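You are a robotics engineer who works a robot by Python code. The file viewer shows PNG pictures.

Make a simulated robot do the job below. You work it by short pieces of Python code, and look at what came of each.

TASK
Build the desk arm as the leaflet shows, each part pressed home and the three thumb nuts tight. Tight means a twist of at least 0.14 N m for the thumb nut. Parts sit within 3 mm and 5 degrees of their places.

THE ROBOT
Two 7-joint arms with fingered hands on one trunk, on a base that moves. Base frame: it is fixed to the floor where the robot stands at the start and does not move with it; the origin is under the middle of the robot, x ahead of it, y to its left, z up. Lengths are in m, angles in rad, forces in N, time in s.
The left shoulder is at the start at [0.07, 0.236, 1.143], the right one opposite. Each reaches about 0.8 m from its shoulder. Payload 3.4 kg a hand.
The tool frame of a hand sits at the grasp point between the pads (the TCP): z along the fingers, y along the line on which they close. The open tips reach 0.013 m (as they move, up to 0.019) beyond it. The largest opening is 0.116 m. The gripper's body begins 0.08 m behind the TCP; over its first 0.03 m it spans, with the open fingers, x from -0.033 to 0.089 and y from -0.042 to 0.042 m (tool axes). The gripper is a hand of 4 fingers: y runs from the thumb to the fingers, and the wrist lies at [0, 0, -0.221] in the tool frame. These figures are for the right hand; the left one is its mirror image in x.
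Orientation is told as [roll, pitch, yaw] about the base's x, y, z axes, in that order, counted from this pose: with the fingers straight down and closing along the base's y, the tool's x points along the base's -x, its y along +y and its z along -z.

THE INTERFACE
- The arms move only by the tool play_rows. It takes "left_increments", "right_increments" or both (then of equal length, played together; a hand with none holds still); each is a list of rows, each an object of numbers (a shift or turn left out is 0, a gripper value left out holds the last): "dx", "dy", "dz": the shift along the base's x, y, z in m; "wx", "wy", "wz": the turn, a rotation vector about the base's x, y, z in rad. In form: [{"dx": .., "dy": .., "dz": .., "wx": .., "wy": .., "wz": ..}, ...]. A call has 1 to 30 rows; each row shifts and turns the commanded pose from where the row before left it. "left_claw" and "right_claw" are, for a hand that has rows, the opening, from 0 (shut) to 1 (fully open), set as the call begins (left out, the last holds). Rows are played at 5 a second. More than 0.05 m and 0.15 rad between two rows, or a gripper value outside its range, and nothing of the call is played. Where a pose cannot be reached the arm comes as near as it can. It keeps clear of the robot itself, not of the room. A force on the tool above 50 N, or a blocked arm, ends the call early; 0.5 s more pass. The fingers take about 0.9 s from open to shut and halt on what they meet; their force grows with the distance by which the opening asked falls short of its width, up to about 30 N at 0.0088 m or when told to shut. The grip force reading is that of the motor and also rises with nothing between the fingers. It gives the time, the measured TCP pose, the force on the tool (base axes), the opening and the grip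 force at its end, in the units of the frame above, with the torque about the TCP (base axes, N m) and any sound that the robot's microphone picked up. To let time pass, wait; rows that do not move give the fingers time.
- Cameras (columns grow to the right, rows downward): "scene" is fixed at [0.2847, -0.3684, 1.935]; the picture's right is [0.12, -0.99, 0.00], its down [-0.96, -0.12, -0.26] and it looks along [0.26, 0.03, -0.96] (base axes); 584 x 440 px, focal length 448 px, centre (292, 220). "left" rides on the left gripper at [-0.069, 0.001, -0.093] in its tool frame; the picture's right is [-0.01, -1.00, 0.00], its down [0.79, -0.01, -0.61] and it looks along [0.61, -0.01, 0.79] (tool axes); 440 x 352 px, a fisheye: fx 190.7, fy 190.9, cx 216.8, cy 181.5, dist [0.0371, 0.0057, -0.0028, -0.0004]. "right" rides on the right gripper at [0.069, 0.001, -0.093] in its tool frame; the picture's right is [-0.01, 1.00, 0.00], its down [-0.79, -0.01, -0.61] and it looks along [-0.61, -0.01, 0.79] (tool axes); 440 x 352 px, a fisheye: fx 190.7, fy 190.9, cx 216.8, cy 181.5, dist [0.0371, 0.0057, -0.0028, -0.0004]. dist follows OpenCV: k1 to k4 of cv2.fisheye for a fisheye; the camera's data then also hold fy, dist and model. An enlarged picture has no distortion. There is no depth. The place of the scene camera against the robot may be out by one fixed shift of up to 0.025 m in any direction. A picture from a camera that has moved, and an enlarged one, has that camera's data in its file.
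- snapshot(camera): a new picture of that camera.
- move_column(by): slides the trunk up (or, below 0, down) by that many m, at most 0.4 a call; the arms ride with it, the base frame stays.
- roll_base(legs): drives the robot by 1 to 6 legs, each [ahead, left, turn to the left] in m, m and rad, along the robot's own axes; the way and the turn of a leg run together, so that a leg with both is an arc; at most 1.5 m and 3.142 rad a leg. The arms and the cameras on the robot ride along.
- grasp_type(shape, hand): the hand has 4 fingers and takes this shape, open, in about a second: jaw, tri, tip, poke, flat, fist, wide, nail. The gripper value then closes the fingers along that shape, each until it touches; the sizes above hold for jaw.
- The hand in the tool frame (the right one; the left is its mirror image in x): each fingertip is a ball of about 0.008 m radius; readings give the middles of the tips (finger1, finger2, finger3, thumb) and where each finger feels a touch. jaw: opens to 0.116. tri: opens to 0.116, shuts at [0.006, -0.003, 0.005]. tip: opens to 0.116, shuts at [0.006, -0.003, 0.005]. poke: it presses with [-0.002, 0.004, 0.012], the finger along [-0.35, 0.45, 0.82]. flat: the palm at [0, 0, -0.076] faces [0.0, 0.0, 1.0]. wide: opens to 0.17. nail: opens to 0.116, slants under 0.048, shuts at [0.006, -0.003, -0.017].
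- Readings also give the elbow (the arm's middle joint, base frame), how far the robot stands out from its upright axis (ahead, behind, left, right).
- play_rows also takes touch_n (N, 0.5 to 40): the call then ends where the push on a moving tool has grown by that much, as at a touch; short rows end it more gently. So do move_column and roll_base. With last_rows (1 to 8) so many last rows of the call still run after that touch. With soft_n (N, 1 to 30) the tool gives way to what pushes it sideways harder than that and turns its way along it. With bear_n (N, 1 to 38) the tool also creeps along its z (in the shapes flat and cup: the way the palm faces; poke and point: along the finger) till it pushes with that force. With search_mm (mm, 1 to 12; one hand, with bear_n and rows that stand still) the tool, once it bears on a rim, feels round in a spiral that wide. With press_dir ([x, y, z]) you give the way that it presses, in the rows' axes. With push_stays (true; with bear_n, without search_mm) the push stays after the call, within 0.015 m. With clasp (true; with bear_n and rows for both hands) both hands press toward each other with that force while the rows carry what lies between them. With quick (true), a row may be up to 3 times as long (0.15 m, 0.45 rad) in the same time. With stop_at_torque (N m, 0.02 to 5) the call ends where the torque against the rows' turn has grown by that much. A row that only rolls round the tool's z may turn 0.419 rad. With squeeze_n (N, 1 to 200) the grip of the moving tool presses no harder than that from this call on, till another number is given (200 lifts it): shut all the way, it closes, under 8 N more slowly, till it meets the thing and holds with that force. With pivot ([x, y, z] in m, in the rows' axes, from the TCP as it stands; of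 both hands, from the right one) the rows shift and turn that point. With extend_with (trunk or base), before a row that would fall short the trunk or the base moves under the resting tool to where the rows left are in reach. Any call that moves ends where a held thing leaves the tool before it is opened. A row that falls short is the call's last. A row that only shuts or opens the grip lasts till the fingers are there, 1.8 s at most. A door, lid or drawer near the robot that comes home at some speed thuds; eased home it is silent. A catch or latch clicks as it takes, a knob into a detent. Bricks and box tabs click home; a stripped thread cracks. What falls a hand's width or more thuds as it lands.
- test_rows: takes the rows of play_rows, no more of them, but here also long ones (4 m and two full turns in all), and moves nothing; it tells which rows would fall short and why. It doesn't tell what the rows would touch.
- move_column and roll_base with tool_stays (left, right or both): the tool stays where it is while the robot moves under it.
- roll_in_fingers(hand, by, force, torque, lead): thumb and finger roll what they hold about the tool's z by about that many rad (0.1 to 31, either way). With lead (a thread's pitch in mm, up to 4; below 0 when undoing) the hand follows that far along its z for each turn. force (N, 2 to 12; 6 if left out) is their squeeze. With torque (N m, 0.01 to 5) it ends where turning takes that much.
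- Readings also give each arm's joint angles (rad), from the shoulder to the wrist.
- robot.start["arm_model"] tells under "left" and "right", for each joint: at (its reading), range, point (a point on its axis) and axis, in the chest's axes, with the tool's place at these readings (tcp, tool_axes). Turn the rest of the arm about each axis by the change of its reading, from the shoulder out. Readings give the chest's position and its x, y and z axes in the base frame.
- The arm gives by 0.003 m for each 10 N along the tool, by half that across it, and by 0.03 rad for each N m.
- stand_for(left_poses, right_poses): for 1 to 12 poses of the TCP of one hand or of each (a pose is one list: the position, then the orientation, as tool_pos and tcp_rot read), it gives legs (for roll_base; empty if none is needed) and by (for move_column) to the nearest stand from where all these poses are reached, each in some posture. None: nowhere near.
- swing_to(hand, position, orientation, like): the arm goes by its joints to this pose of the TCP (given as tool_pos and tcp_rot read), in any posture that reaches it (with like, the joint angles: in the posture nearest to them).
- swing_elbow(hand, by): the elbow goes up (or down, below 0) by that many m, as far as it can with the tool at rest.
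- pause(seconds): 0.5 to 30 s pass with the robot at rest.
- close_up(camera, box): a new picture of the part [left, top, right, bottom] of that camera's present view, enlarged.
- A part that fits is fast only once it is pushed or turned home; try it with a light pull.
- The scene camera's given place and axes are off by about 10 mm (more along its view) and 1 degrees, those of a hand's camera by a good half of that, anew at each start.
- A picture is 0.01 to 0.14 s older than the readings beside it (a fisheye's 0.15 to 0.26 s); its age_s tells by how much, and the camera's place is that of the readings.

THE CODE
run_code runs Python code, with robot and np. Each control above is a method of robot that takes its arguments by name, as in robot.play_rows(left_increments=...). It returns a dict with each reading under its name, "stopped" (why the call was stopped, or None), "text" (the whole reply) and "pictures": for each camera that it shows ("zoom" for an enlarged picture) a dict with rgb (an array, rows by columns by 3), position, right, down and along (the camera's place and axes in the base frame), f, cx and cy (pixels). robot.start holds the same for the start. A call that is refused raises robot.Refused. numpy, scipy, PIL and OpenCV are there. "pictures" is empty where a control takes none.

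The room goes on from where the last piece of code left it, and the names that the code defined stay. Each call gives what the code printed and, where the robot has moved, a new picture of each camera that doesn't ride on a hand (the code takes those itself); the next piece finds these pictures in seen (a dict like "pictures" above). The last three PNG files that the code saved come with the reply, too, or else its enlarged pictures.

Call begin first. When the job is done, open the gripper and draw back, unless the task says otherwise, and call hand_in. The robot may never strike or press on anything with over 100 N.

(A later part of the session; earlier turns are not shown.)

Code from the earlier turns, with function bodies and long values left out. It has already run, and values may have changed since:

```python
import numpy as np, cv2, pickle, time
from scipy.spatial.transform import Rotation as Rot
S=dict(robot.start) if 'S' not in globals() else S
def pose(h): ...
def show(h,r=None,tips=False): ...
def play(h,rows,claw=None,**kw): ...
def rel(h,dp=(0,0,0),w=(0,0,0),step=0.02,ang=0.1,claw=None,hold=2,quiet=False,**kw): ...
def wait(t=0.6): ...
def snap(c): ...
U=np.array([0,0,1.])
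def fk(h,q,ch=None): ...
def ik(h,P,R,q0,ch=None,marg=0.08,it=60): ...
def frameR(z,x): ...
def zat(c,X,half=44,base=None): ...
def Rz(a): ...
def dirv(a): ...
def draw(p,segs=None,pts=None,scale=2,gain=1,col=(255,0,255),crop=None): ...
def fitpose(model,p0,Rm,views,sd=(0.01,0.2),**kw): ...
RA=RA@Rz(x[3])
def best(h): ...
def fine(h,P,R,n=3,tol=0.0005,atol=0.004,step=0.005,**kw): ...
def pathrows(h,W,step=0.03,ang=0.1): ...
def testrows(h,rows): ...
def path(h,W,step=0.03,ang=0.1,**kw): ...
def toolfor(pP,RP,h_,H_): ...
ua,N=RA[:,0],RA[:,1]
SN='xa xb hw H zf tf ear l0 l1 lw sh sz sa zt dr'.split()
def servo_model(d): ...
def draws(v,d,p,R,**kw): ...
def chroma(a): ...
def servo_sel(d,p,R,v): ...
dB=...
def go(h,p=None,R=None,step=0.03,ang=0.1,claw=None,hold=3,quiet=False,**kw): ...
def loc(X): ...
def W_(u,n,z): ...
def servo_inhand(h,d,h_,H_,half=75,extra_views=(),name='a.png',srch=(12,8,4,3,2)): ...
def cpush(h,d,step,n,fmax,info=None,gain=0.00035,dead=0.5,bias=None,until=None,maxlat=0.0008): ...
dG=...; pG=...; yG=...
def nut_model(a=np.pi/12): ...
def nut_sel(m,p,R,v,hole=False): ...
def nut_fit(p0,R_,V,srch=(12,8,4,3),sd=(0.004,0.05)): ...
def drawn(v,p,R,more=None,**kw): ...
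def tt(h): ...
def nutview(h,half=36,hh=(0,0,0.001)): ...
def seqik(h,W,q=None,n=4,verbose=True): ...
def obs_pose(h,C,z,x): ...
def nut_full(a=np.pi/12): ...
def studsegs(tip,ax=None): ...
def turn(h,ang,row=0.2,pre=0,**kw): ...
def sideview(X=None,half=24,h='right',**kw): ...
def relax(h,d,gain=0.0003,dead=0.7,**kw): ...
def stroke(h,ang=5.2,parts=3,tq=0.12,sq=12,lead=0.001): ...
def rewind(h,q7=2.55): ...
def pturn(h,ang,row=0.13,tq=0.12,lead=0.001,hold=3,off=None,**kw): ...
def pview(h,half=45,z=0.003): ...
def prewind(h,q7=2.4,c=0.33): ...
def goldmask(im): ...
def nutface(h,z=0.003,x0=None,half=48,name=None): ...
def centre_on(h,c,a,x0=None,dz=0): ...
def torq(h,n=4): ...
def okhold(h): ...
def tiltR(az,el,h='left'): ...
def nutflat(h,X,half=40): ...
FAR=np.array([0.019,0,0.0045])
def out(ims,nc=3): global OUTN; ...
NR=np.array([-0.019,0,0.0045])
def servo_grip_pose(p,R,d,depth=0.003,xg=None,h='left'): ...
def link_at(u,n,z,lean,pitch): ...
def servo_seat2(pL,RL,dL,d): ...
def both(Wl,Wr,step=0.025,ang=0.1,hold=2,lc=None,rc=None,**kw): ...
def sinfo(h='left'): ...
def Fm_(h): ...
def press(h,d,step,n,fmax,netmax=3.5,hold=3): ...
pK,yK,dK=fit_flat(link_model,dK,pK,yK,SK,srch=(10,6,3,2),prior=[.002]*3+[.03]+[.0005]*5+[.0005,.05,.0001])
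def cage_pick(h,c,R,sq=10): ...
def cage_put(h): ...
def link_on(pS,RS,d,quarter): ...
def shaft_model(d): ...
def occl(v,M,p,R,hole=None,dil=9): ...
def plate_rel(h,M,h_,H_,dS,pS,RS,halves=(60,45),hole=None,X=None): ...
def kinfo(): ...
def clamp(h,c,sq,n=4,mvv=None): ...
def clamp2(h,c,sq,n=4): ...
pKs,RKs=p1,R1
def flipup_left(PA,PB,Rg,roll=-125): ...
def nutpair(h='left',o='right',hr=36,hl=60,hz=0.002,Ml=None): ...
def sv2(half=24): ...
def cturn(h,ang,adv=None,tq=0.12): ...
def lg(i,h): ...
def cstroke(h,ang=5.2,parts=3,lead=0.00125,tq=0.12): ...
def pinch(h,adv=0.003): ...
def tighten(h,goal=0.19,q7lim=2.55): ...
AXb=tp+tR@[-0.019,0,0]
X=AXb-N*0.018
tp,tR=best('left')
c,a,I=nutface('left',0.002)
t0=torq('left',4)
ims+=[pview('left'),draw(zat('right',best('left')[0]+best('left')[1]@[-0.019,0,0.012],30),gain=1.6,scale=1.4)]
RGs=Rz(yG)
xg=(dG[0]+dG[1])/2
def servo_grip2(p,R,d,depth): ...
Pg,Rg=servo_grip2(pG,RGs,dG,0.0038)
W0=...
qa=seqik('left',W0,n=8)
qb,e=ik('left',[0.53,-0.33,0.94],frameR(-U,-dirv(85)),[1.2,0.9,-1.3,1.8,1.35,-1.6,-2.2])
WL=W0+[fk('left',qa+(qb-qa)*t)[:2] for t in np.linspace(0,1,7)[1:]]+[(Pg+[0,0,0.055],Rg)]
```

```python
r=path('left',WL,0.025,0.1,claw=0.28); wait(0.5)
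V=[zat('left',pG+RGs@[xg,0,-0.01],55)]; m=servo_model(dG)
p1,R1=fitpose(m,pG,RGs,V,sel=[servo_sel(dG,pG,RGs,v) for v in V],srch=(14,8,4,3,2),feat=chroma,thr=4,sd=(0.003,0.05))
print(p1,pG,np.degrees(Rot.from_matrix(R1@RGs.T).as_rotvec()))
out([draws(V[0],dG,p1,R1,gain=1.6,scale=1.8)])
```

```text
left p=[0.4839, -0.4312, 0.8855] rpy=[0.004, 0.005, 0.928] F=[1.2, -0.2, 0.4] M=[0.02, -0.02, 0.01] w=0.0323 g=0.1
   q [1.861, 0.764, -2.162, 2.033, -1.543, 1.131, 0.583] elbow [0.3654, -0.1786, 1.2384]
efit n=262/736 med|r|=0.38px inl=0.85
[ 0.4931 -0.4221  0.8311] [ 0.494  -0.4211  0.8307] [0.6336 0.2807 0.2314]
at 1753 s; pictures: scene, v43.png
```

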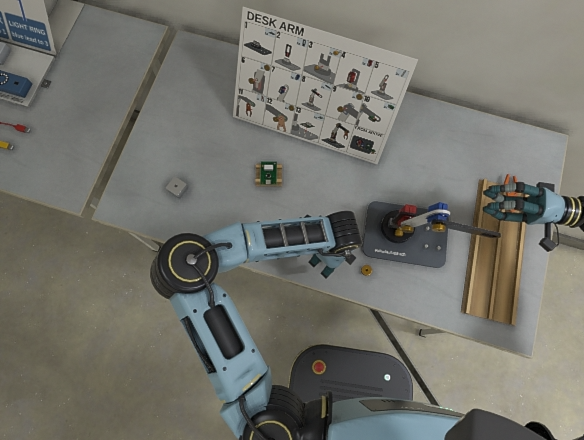

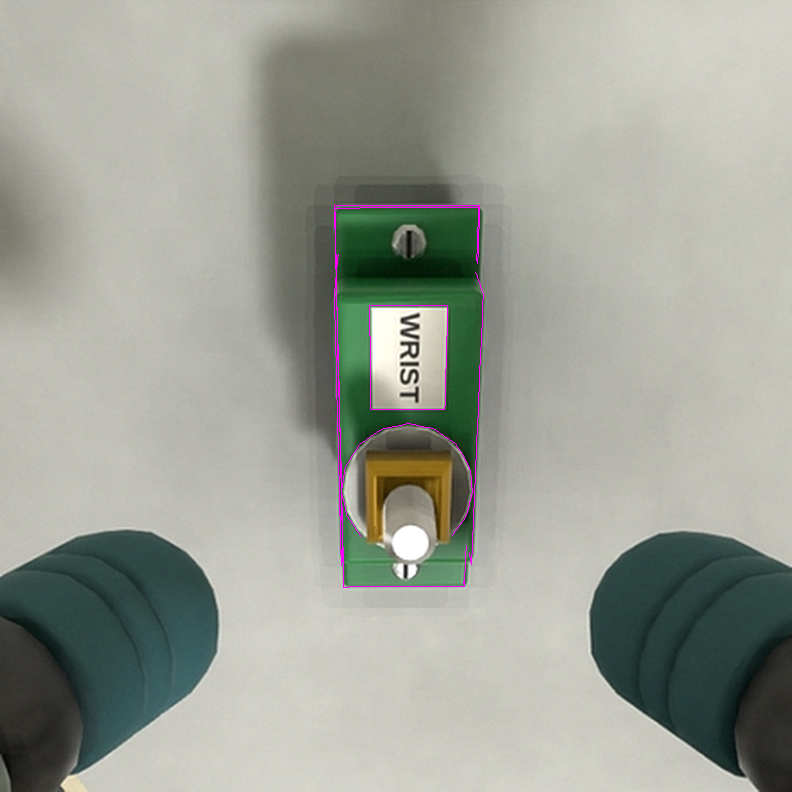

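```python
import inspect
import os
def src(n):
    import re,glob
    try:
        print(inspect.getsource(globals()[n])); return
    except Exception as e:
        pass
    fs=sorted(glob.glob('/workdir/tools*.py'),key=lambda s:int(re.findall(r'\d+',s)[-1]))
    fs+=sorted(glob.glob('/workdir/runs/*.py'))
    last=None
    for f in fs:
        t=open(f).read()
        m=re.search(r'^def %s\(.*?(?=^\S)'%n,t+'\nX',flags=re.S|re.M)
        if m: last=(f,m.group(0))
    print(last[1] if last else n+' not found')
for n in "call,pose,best,show,go,mv,rel,fine,path,both,play,mkrows,wait,tt,push,cpush,press,clamp,clamp2,Fm_,relax,seqik,frameR,tiltR,obs_pose,toolfor,correct,relerr".split(','): src(n)
print(os.listdir('/workdir/runs')[:5], len(os.listdir('/workdir/runs')))
```

```text
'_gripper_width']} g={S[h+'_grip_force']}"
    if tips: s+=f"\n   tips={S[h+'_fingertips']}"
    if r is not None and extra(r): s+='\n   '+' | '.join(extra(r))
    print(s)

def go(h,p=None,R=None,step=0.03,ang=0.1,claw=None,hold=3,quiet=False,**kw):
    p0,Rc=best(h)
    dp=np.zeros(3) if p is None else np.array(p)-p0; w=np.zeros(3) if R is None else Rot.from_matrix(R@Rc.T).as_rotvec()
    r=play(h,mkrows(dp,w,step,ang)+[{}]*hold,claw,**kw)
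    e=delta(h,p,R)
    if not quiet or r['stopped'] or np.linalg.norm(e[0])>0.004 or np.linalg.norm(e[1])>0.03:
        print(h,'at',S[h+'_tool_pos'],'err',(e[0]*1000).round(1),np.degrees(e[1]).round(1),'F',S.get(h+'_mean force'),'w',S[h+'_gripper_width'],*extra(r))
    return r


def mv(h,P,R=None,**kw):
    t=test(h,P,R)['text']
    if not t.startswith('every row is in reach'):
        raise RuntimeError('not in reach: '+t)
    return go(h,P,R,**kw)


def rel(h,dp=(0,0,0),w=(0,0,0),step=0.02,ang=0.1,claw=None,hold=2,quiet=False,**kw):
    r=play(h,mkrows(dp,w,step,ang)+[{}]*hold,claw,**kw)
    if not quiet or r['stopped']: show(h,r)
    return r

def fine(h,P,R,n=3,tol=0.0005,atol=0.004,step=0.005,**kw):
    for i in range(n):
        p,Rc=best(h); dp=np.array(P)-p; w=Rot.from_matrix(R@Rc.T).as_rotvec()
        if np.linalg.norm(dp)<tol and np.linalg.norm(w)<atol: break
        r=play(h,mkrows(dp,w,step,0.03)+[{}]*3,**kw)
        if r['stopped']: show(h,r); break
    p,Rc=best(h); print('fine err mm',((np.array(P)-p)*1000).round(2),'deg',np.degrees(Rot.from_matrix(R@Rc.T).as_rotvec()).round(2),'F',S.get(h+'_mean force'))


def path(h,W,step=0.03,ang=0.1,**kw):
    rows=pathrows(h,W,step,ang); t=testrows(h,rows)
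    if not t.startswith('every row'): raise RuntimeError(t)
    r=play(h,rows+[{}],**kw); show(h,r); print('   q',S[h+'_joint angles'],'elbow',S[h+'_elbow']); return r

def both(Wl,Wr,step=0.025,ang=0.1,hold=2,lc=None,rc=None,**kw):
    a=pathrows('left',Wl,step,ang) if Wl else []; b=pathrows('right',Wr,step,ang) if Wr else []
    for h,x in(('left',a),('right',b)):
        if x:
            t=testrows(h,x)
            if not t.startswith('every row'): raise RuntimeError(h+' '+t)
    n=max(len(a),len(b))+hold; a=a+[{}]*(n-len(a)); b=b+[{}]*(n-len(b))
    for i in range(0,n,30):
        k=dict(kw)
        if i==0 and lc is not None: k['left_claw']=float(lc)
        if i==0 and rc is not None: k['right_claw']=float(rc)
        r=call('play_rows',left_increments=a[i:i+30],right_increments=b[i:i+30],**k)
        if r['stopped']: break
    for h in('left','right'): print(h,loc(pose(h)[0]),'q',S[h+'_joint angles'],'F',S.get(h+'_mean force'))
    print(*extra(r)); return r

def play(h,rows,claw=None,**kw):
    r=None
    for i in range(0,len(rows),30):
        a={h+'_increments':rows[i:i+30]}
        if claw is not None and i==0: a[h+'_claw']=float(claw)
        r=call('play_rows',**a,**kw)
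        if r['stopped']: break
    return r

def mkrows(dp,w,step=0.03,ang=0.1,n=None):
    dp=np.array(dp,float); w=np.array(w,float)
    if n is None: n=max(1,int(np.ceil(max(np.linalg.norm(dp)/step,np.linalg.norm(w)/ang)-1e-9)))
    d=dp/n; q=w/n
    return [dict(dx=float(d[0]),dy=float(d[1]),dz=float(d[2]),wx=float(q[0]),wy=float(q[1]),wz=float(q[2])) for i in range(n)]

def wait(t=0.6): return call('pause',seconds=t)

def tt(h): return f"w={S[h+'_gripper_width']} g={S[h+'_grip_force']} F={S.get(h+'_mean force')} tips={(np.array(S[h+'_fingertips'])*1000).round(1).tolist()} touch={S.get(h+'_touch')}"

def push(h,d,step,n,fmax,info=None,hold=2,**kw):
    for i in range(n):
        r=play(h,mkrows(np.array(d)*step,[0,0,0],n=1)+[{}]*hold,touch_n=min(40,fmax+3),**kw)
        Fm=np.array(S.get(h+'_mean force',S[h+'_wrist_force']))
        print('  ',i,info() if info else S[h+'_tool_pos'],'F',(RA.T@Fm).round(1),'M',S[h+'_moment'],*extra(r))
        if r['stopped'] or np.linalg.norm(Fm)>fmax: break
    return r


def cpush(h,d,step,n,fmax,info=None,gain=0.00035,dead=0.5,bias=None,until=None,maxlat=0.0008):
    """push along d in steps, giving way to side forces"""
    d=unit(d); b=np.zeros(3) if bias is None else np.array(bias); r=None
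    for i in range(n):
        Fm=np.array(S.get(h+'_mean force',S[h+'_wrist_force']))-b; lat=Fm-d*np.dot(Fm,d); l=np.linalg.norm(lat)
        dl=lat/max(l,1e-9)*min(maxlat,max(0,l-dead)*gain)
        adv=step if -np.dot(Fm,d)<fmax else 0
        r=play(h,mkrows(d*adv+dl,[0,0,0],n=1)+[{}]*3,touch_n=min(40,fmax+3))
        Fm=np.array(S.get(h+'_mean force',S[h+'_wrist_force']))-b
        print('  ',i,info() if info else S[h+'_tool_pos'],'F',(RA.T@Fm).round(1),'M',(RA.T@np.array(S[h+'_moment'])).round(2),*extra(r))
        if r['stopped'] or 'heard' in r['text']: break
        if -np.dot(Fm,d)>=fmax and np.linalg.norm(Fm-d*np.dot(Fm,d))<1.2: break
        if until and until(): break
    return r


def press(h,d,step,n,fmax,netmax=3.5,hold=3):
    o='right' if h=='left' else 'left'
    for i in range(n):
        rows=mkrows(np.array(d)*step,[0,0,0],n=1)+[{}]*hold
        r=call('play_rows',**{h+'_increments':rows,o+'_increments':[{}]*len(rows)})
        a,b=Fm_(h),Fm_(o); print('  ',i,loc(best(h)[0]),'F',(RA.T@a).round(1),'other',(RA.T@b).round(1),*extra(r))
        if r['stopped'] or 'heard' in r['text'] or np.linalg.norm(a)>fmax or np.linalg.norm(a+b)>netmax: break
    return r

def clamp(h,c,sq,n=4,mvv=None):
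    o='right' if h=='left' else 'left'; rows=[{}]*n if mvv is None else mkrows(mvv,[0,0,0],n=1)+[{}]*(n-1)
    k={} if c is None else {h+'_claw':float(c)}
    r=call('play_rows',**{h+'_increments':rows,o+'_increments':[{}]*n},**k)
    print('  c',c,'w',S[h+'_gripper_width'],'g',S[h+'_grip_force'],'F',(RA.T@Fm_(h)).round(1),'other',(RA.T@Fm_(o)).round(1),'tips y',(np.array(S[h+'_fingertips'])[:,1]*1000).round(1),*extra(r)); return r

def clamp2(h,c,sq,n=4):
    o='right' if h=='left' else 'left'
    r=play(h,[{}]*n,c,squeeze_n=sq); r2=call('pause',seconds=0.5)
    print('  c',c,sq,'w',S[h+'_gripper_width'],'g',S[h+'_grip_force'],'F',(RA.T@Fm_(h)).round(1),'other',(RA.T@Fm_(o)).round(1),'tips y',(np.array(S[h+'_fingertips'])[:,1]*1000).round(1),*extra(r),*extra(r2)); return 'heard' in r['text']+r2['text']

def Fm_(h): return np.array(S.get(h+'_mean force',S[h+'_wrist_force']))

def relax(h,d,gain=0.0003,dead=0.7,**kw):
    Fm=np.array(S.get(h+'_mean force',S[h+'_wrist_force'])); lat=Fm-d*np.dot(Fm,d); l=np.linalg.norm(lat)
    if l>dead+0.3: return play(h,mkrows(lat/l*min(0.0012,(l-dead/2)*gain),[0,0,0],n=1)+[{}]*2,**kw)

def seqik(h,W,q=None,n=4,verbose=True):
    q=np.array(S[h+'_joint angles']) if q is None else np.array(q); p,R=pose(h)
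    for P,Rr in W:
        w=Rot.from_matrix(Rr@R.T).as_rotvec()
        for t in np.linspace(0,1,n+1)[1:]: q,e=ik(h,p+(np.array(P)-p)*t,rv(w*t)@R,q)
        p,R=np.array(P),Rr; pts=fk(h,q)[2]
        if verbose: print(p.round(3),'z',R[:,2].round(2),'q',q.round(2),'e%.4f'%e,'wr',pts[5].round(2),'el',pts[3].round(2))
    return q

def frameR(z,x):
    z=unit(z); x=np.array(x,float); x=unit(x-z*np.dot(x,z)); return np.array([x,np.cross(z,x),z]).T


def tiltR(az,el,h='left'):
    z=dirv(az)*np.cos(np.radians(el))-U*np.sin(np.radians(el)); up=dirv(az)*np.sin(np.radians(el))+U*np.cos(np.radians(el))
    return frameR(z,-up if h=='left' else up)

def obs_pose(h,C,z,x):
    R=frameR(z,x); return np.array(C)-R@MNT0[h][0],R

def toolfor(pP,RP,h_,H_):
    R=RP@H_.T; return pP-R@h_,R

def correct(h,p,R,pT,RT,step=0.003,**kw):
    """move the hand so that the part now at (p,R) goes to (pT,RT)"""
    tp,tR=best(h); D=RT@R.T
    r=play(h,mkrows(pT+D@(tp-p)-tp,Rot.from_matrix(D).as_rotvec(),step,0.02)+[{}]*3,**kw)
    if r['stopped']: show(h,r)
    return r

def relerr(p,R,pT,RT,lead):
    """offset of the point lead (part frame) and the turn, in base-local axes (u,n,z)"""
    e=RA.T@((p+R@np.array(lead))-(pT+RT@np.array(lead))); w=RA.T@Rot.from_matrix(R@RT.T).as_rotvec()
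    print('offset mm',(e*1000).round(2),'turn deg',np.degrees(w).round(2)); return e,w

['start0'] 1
at 1753 s; pictures: none, as the robot has not moved
```

```python
for n in "snap,zm,zat,C_,cal,proj,onz,onplane,tri,draw,drawp,draws,out,efit,fitpose,register,inhand,link_model,prism,prism_sel,servo_model,servo_sel,servo_inhand,servo_rel,servo_seat2,servo_grip2,link_on,flipup_left,locbase,basecheck".split(','): src(n)
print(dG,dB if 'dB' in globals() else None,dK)
```

```text
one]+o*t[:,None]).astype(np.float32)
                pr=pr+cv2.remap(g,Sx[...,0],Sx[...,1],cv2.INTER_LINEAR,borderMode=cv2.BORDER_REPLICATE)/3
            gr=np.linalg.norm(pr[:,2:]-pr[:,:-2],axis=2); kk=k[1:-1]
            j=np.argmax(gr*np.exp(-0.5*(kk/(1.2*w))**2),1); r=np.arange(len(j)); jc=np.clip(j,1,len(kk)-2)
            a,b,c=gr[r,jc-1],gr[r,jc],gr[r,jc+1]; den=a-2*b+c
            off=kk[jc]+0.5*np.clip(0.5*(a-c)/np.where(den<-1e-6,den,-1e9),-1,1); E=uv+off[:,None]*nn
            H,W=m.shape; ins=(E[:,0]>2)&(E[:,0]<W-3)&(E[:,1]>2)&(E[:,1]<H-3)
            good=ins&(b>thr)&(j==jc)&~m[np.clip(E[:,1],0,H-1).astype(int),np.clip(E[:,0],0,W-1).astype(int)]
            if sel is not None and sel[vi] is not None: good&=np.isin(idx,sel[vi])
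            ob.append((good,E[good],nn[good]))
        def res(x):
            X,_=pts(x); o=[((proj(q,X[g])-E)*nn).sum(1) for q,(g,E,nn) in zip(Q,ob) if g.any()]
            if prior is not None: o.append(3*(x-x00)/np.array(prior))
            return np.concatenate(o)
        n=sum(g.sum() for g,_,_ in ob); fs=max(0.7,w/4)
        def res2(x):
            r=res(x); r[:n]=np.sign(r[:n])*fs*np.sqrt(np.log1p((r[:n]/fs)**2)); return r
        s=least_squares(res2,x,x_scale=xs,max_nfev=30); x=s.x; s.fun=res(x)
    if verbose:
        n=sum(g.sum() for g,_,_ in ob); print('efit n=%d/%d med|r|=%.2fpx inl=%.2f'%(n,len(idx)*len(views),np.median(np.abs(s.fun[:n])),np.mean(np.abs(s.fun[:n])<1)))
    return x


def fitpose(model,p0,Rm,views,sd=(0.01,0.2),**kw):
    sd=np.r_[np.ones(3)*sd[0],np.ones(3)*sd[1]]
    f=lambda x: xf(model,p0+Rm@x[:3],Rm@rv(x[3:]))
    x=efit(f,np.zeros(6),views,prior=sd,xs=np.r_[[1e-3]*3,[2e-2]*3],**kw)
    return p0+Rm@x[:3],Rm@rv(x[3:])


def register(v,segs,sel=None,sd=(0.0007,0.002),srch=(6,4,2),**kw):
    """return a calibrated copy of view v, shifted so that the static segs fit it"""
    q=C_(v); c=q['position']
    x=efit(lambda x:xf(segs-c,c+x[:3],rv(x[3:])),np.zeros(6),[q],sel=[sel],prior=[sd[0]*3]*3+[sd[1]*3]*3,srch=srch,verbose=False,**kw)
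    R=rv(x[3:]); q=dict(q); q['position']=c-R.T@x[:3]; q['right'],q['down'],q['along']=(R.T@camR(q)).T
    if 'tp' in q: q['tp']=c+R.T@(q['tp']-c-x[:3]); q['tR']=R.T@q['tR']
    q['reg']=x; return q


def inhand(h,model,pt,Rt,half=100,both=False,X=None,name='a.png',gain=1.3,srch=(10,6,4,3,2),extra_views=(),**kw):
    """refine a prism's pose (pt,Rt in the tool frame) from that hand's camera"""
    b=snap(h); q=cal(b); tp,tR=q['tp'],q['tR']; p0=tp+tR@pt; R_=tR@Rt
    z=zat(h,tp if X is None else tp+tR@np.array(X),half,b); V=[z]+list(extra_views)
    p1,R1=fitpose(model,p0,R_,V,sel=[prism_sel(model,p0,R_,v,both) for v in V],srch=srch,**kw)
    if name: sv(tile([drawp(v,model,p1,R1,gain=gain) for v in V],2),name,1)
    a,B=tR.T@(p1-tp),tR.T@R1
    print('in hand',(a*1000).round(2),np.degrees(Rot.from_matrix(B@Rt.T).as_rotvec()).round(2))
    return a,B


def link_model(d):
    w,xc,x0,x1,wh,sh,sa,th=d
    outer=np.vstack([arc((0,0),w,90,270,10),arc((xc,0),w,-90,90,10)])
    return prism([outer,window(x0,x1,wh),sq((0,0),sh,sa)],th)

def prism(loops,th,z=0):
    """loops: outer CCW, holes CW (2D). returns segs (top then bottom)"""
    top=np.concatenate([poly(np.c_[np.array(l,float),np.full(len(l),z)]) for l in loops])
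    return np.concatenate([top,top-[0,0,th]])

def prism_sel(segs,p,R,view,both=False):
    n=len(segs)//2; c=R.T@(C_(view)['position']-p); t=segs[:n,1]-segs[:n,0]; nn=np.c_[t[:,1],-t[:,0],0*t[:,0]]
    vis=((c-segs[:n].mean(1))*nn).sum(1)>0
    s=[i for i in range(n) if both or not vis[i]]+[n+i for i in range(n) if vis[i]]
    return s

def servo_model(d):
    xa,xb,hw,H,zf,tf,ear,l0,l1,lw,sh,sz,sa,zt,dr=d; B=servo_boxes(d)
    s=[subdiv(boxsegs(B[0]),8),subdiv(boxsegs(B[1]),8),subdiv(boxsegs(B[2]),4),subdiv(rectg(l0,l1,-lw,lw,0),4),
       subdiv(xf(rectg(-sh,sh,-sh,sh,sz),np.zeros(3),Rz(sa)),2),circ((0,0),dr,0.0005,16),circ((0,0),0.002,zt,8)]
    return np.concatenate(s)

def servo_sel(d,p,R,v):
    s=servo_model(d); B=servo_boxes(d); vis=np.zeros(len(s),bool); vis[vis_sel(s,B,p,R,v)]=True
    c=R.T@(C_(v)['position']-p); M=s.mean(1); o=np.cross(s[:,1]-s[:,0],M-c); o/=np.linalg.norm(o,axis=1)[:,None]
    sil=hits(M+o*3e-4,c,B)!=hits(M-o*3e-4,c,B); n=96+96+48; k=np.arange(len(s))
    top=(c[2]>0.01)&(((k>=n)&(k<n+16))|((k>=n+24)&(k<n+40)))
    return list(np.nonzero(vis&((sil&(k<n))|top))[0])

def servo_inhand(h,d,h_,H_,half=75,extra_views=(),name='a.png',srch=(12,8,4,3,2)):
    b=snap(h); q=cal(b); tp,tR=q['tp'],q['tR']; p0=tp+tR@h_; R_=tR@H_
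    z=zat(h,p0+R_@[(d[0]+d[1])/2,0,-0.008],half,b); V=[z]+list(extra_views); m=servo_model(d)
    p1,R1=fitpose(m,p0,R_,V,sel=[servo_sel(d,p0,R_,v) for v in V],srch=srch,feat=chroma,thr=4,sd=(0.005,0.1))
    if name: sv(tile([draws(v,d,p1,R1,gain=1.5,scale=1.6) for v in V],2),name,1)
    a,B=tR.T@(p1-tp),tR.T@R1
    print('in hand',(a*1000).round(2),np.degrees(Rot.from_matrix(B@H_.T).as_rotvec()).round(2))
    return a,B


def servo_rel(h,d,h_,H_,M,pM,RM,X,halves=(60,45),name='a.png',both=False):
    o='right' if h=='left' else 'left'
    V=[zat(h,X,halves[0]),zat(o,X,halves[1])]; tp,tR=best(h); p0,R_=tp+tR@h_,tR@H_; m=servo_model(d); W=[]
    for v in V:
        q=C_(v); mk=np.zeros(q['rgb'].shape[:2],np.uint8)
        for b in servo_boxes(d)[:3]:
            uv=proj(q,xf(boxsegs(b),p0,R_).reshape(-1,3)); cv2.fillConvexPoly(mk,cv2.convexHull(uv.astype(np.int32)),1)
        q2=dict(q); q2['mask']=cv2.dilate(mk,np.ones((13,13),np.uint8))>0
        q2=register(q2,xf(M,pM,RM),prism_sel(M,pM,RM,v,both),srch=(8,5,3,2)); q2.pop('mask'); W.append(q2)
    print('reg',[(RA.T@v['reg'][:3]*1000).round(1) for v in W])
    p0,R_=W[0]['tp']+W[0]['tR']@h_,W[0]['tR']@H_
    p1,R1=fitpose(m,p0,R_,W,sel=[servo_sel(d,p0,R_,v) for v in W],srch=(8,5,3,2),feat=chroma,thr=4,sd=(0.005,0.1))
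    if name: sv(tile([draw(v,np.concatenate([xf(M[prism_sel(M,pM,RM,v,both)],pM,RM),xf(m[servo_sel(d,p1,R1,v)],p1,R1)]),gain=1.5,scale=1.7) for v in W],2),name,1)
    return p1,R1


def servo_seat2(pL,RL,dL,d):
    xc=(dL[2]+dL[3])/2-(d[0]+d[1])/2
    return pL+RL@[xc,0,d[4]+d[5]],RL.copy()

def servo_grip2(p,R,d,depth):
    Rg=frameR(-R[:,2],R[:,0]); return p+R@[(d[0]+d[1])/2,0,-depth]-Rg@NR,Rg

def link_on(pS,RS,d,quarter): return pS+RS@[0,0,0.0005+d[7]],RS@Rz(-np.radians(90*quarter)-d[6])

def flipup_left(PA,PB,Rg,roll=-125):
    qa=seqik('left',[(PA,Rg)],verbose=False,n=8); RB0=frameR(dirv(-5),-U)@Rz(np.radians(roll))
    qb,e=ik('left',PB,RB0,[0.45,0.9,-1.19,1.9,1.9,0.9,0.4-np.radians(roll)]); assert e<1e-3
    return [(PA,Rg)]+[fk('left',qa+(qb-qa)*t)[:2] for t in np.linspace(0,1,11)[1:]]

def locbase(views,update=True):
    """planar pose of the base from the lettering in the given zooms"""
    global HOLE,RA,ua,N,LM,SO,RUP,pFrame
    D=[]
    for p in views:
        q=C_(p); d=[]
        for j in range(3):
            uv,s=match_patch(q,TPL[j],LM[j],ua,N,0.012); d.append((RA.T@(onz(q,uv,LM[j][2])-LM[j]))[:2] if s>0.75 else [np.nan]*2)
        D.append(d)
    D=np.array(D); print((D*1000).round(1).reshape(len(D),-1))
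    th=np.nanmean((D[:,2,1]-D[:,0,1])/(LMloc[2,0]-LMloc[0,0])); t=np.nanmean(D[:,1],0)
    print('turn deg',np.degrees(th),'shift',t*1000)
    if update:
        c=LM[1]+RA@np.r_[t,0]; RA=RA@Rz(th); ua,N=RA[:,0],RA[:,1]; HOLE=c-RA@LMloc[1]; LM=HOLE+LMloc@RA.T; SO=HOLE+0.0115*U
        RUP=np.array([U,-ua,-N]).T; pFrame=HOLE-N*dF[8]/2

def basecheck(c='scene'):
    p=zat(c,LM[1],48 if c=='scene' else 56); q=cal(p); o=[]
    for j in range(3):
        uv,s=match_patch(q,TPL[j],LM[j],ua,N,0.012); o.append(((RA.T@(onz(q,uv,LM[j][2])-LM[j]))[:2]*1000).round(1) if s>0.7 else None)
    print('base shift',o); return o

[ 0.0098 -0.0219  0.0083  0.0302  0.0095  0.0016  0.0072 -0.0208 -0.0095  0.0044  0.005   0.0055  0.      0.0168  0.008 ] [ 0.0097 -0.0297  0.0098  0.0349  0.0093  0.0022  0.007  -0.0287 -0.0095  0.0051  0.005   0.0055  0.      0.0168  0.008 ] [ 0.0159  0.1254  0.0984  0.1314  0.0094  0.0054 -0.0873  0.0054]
at 1753 s; pictures: none, as the robot has not moved
```

```python
for n in "call,pose,best,show,snap,zm,zat,C_,cal,draw,draws,out".split(','): src(n)
show('left',tips=True); show('right')
print('pG',pG,p1,np.degrees(yG))
pG=p1.copy()
b=snap('left'); z=zat('left',pG,60,b)
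ims=[draws(z,dG,pG,RGs,gain=1.3,scale=1.6), draw(b,scale=2), draw(snap('scene'),scale=1.5)]
out(ims,2)
print(servo_grip2(pG,RGs,dG,0.0038), best('left'))
```

```text
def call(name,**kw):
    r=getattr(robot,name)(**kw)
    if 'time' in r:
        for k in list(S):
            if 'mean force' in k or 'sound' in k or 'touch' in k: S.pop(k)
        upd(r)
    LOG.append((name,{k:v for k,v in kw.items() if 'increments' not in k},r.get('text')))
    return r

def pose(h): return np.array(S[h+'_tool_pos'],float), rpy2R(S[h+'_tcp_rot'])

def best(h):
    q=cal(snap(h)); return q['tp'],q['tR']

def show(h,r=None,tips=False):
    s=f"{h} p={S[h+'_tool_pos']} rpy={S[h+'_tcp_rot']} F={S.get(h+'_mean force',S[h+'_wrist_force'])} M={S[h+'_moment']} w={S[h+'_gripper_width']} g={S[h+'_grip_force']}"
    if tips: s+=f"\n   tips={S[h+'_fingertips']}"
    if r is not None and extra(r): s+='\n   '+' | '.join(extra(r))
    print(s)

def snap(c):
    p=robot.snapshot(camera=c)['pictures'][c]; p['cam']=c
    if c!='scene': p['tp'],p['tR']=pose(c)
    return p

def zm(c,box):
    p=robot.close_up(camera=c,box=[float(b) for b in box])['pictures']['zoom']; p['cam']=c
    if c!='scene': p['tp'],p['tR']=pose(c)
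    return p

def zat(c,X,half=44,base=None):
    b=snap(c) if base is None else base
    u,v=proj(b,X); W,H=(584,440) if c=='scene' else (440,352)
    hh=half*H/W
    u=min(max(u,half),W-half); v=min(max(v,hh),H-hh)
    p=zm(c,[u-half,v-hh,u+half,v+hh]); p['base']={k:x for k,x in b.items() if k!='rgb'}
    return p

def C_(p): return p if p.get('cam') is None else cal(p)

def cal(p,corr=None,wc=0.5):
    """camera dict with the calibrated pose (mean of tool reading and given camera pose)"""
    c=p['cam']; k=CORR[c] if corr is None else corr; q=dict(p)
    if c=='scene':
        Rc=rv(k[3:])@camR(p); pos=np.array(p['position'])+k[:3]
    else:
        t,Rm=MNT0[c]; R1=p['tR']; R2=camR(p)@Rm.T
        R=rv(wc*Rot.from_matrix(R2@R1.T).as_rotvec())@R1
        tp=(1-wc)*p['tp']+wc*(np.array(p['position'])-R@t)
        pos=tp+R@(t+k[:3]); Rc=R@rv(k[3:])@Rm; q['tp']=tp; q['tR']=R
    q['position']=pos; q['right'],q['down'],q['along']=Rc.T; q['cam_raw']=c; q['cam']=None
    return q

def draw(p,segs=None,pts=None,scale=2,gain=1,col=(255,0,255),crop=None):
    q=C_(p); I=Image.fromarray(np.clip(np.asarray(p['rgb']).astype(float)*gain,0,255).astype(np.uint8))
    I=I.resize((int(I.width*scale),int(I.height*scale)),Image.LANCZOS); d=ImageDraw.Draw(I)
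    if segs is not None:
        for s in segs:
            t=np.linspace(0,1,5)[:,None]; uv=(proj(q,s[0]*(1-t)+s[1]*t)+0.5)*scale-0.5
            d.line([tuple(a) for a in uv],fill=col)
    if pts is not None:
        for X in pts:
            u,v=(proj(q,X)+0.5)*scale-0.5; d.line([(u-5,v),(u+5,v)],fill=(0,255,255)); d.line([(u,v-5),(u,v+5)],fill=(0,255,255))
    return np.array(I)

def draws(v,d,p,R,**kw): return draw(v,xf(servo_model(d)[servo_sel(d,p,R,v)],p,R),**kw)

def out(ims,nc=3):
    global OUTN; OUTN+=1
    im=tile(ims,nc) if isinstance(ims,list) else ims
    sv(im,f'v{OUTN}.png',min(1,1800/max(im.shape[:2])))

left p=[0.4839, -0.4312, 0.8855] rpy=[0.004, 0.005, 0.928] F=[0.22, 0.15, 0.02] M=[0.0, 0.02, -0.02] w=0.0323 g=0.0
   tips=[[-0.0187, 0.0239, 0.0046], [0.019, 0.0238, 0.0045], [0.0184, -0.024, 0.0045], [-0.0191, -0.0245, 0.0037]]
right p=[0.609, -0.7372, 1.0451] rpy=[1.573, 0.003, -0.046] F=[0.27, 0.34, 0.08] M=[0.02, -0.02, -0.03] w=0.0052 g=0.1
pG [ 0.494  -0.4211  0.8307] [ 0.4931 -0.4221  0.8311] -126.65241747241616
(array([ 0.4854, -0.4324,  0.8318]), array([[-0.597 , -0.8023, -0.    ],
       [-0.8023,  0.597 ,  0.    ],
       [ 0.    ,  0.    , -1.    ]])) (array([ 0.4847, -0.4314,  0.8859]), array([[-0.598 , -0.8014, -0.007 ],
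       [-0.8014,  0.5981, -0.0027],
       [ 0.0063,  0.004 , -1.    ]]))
at 1753 s; pictures: v44.png
```

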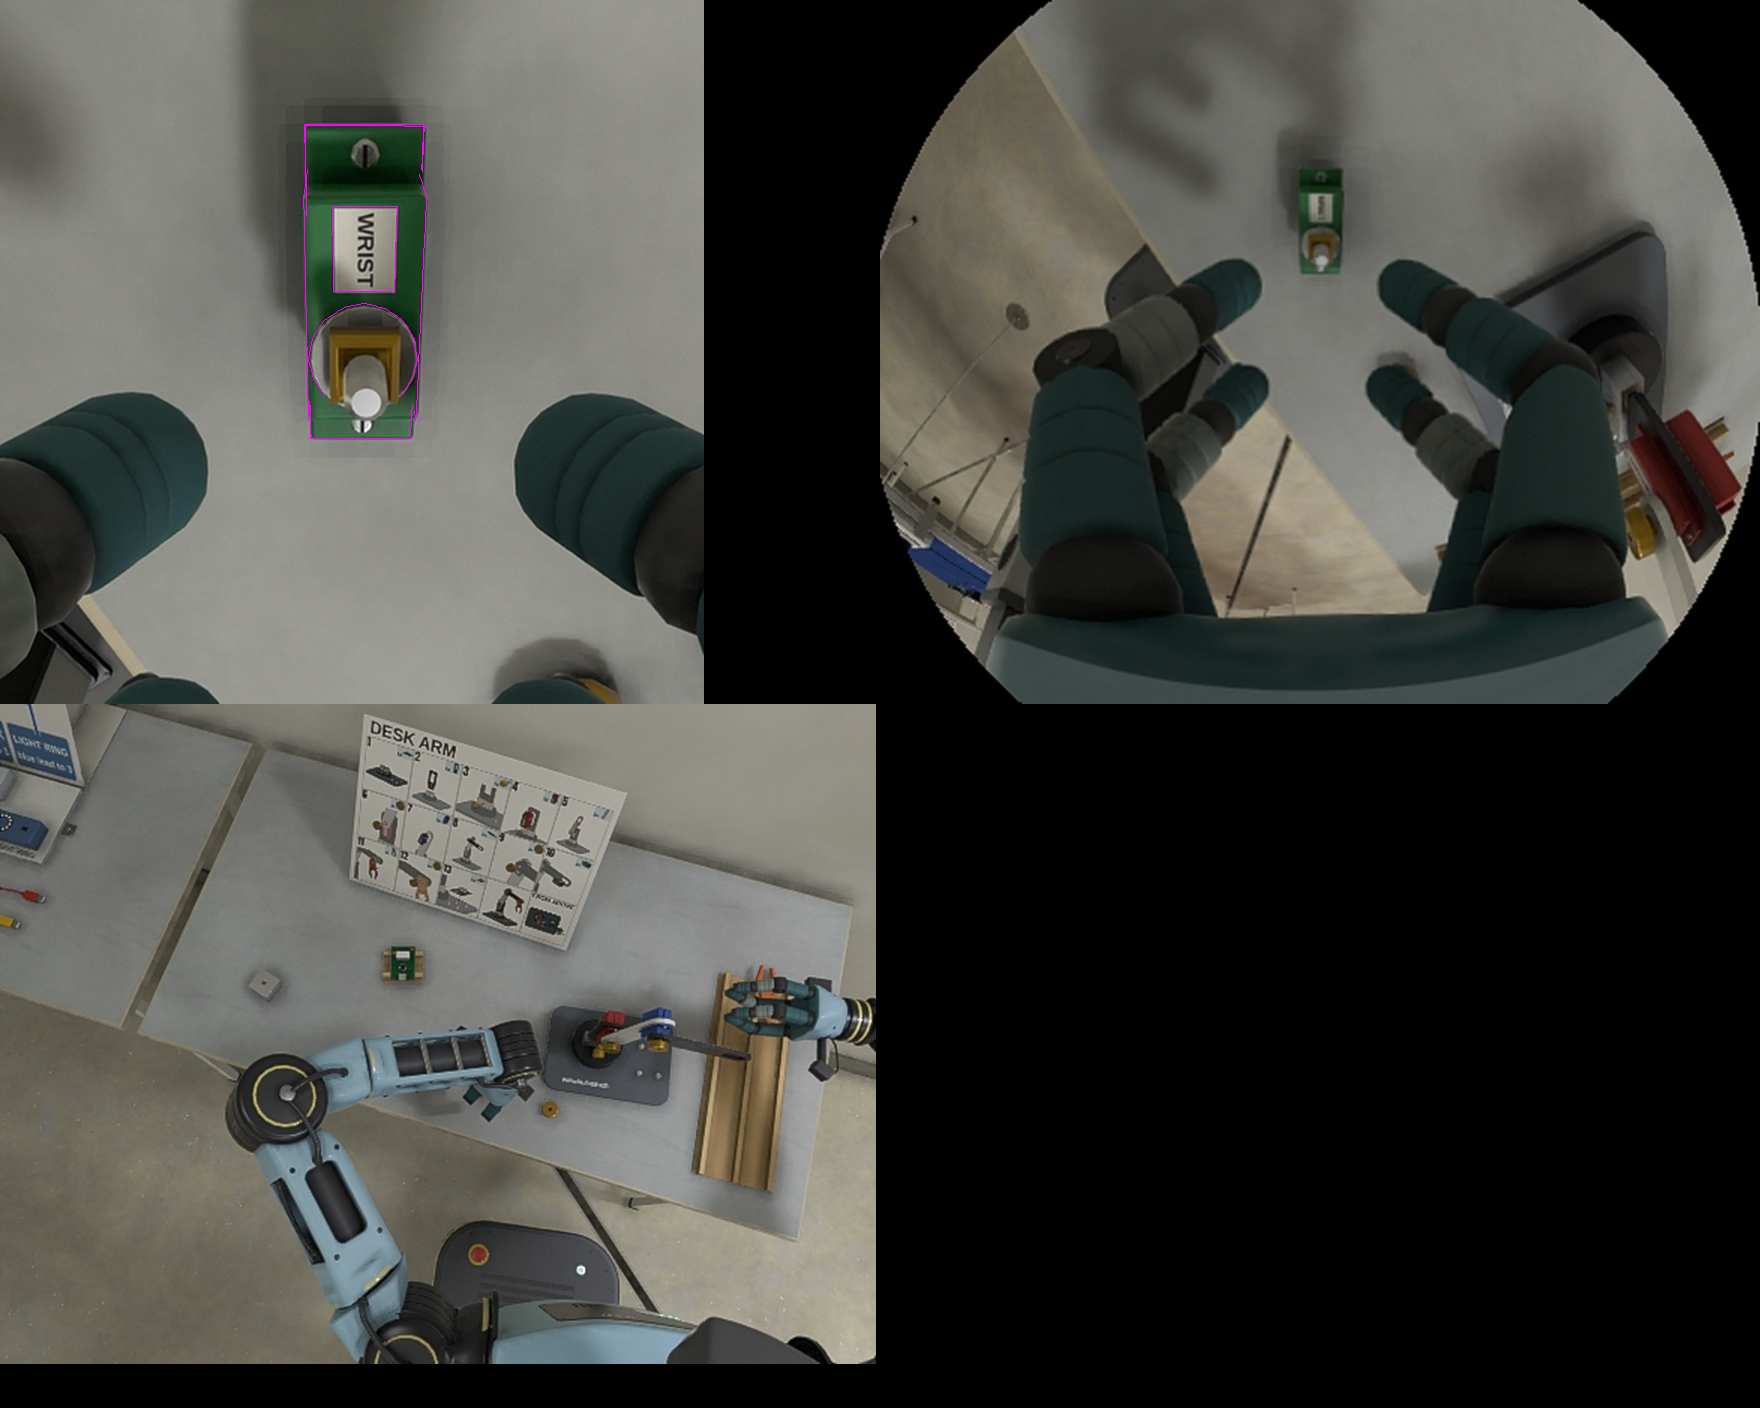

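```python
print(NR,FAR)
Pg,Rg=servo_grip2(pG,RGs,dG,0.0038)
go('left',Pg+[0,0,0.012],Rg,step=0.012)
fine('left',Pg+[0,0,0.012],Rg)
b=snap('left'); z=zat('left',pG,60,b); ims=[draws(z,dG,pG,RGs,gain=1.3,scale=1.4)]
go('left',Pg,Rg,step=0.004,touch_n=3)
fine('left',Pg,Rg)
z=zat('left',pG,70); ims.append(draws(z,dG,pG,RGs,gain=1.3,scale=1.4))
out(ims,2); print(tt('left'))
```

```text
[-0.019   0.      0.0045] [0.019  0.     0.0045]
left at [0.486, -0.4296, 0.8458] err [-0.6 -2.8 -2. ] [ 0.1 -0.1  0.1] F [0.39, -0.34, 0.07] w 0.0323
fine err mm [-0.54 -0.81 -0.03] deg [-0.28  0.16  0.07] F [0.24, 0.02, 0.38]
left at [0.4838, -0.4327, 0.8305] err [1.6 0.3 1.3] [ 0.2 -0.3 -0.3] F [-0.1, -0.02, -0.21] w 0.0323
fine err mm [ 0.27  0.92 -0.1 ] deg [0.07 0.04 0.08] F [0.07, -0.06, 0.2]
w=0.0323 g=0.1 F=[0.07, -0.06, 0.2] tips=[[-18.7, 23.9, 4.6], [19.0, 23.8, 4.5], [18.4, -24.0, 4.5], [-19.1, -24.5, 3.7]] touch=None
at 1762 s; pictures: scene, v45.png
```

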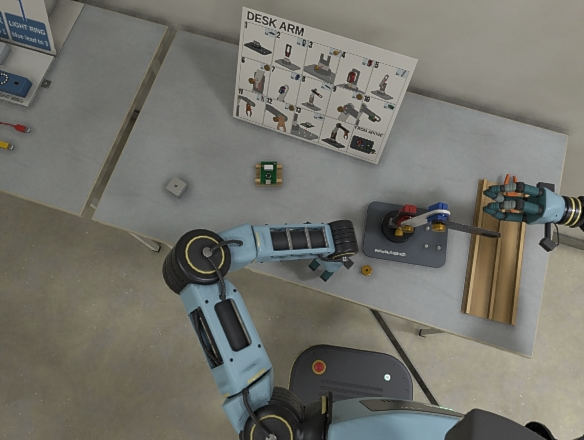

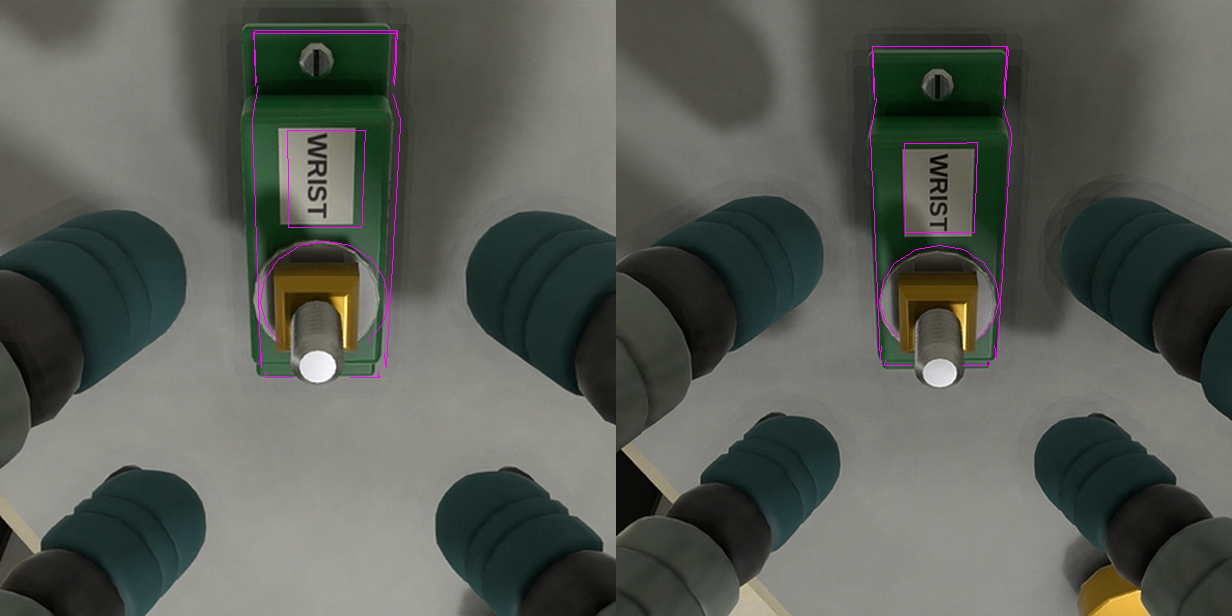

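```python
r=play('left',[{}]*4,0.17,squeeze_n=6); print(tt('left'))
r=play('left',[{}]*6,0.0,squeeze_n=6); print(tt('left'))
r=play('left',[{}]*4,0.0,squeeze_n=15); print(tt('left'))
tp,tR=best('left'); hG,HG=tR.T@(pG-tp),tR.T@RGs
rel('left',[0,0,0.04],step=0.008); print(tt('left'))
hG,HG=servo_inhand('left',dG,hG,HG,name='g1.png')
print(HG.round(3))
```

```text
w=0.0204 g=0.0 F=[0.19, 0.02, 0.03] tips=[[-19.0, 17.8, 3.7], [18.8, 17.0, 5.3], [19.0, -16.6, 3.9], [-19.7, -17.8, 4.9]] touch=None
w=0.0082 g=6.1 F=[-0.15, -0.12, 0.14] tips=[[-19.3, 15.6, 4.9], [19.3, 4.6, 3.3], [18.6, -7.7, 4.2], [-18.7, -14.5, 4.1]] touch=[[-0.0189, 0.0093, 0.0051], None, None, [-0.0186, -0.008, 0.0041]]
w=0.0082 g=14.6 F=[0.09, -0.08, -0.06] tips=[[-18.8, 14.0, 3.1], [19.4, 4.4, 4.5], [18.9, -6.3, 4.5], [-19.5, -13.3, 4.2]] touch=[[-0.0189, 0.0093, 0.004], None, None, [-0.019, -0.0084, 0.0034]]
left p=[0.4847, -0.4325, 0.8721] rpy=[-0.003, 0.0, 0.929] F=[-0.48, -0.1, -0.02] M=[0.01, -0.01, 0.04] w=0.0082 g=14.9
w=0.0082 g=14.9 F=[-0.48, -0.1, -0.02] tips=[[-18.8, 14.0, 3.1], [19.4, 4.4, 4.5], [18.9, -6.3, 4.5], [-19.5, -13.3, 4.2]] touch=[[-0.019, 0.0097, 0.0036], None, None, [-0.0196, -0.009, 0.0043]]
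efit n=176/732 med|r|=0.36px inl=0.86
in hand [-13.2    0.83   0.06] [ 1.81  0.14 -0.26]
[[ 1.    -0.006 -0.002]
 [-0.006 -1.     0.03 ]
 [-0.002 -0.03  -1.   ]]
at 1767 s; pictures: scene, g1.png
```

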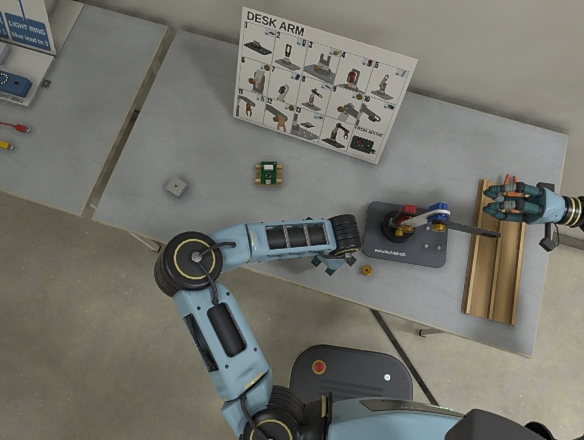

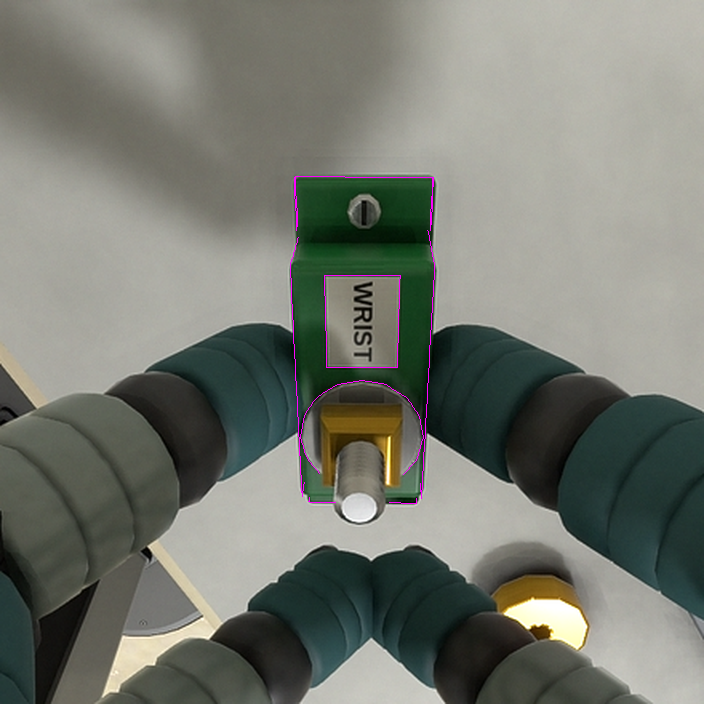

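```python
print('link',loc(pKs),(RA.T@RKs).round(3))
pS_,RS_=servo_seat2(pKs,RKs,dK,dG); Pt,Rt_=toolfor(pS_,RS_,hG,HG); print('seat',loc(pS_),'tool',Pt,loc(Pt),(RA.T@Rt_).round(3))
print('N',N,'ua',ua, np.degrees(np.arctan2(N[1],N[0])))
R0=frameR(N,-U); print('roll',np.degrees(Rot.from_matrix(R0.T@Rt_).as_rotvec()))
PA=np.array([0.58,-0.30,0.915]); PB=np.array([0.58,-0.37,0.97])
W=flipup_left(PA,PB,Rg,roll=-78)
q=seqik('left',[(pose('left')[0]+[0,0,0.04],Rg)]+W)
print(S['base_pos'] if 'base_pos' in S else [k for k in S if 'base' in k or 'chest' in k])
```

```text
link [ 32.3 -44.5 195. ] [[ 0.984  0.18  -0.005]
 [ 0.001 -0.03  -1.   ]
 [-0.18   0.983 -0.03 ]]
seat [151.3 -55.5 172.9] tool [ 0.5319 -0.7573  1.0136] [164.4 -55.5 171.3] [[ 0.983 -0.186 -0.003]
 [ 0.003  0.     1.   ]
 [-0.186 -0.983  0.001]]
N [ 0.999  -0.0451  0.    ] ua [-0.0451 -0.999   0.    ] -2.5843451700237696
roll [ -0.1096  -0.1326 -79.2993]
[ 0.485 -0.432  0.912] z [-0.  0. -1.] q [ 1.92  0.76 -2.14  2.04 -1.48  1.17  0.58] e0.0000 wr [ 0.48 -0.43  1.13] el [ 0.36 -0.18  1.25]
[ 0.58  -0.3    0.915] z [-0.  0. -1.] q [ 1.9   0.92 -2.17  1.64 -1.39  1.23  0.02] e0.0000 wr [ 0.58 -0.3   1.14] el [ 0.34 -0.15  1.23]
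[ 0.505 -0.395  0.898] z [-0.26 -0.35 -0.9 ] q [ 1.75  0.93 -2.09  1.7  -1.02  1.18  0.2 ] e0.0000 wr [ 0.56 -0.32  1.1 ] el [ 0.34 -0.15  1.21]
[ 0.445 -0.474  0.925] z [-0.44 -0.64 -0.63] q [ 1.62  0.94 -2.02  1.76 -0.64  1.14  0.37] e0.0000 wr [ 0.54 -0.33  1.07] el [ 0.34 -0.14  1.19]
[ 0.412 -0.528  0.981] z [-0.49 -0.83 -0.26] q [ 1.5   0.96 -1.95  1.82 -0.26  1.11  0.52] e0.0000 wr [ 0.52 -0.34  1.04] el [ 0.33 -0.14  1.17]
[ 0.41  -0.553  1.045] z [-0.39 -0.91  0.12] q [ 1.38  0.99 -1.89  1.88  0.12  1.1   0.66] e0.0000 wr [ 0.5  -0.35  1.02] el [ 0.32 -0.14  1.15]
[ 0.437 -0.551  1.098] z [-0.16 -0.88  0.44] q [ 1.27  1.02 -1.84  1.94  0.5   1.1   0.8 ] e0.0000 wr [ 0.47 -0.36  1.  ] el [ 0.31 -0.13  1.13]
[ 0.48  -0.527  1.127] z [ 0.14 -0.77  0.63] q [ 1.18  1.05 -1.8   2.    0.87  1.12  0.96] e0.0000 wr [ 0.45 -0.36  0.99] el [ 0.3  -0.13  1.12]
[ 0.528 -0.488  1.126] z [ 0.46 -0.6   0.66] q [ 1.1   1.09 -1.77  2.06  1.23  1.15  1.14] e0.0000 wr [ 0.43 -0.36  0.98] el [ 0.29 -0.12  1.11]
[ 0.566 -0.443  1.094] z [ 0.74 -0.41  0.54] q [ 1.02  1.13 -1.74  2.12  1.58  1.17  1.35] e0.0000 wr [ 0.4  -0.35  0.97] el [ 0.27 -0.11  1.11]
[ 0.585 -0.402  1.039] z [ 0.92 -0.24  0.31] q [ 0.96  1.17 -1.72  2.18  1.91  1.18  1.58] e0.0000 wr [ 0.38 -0.35  0.97] el [ 0.26 -0.11  1.11]
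[ 0.58 -0.37  0.97] z [ 0.99 -0.11  0.  ] q [ 0.89  1.22 -1.71  2.24  2.23  1.15  1.82] e0.0000 wr [ 0.36 -0.35  0.97] el [ 0.25 -0.1   1.11]
['chest position', 'chest axes']
at 1767 s; pictures: none, as the robot has not moved
```

```python
PA=np.array([0.59,-0.27,0.925]); PB=np.array([0.60,-0.35,0.98])
W=flipup_left(PA,PB,Rg,roll=-79)
r=path('left',[(pose('left')[0]+[0,0,0.05],Rg)]+W,step=0.025,ang=0.1)
print(tt('left'))
hG2,HG2=servo_inhand('left',dG,hG,HG,name='g2.png')
```

```text
Traceback (most recent call last):
  File "code220", line 3, in <module>
    r=path('left',[(pose('left')[0]+[0,0,0.05],Rg)]+W,step=0.025,ang=0.1)
RuntimeError: left hand would fall short: row 6, 7, 8, 9, 10, 11, 18, 19, 20, 21, 22, 23, 24, 25, 26, 27, 28 (row 6: joint 6 at its end (1 is at the shoulder); short by 0.012 m and 0.017 rad; another posture of the arm reaches the last pose; with extend_with the robot looks for a place from which the rows are in reach)
left fingertips at the last pose, as now bent (base frame): [[0.618, -0.353, 0.965], [0.581, -0.352, 0.976], [0.581, -0.353, 0.986], [0.619, -0.359, 0.991]]
at 1767 s; pictures: scene
```

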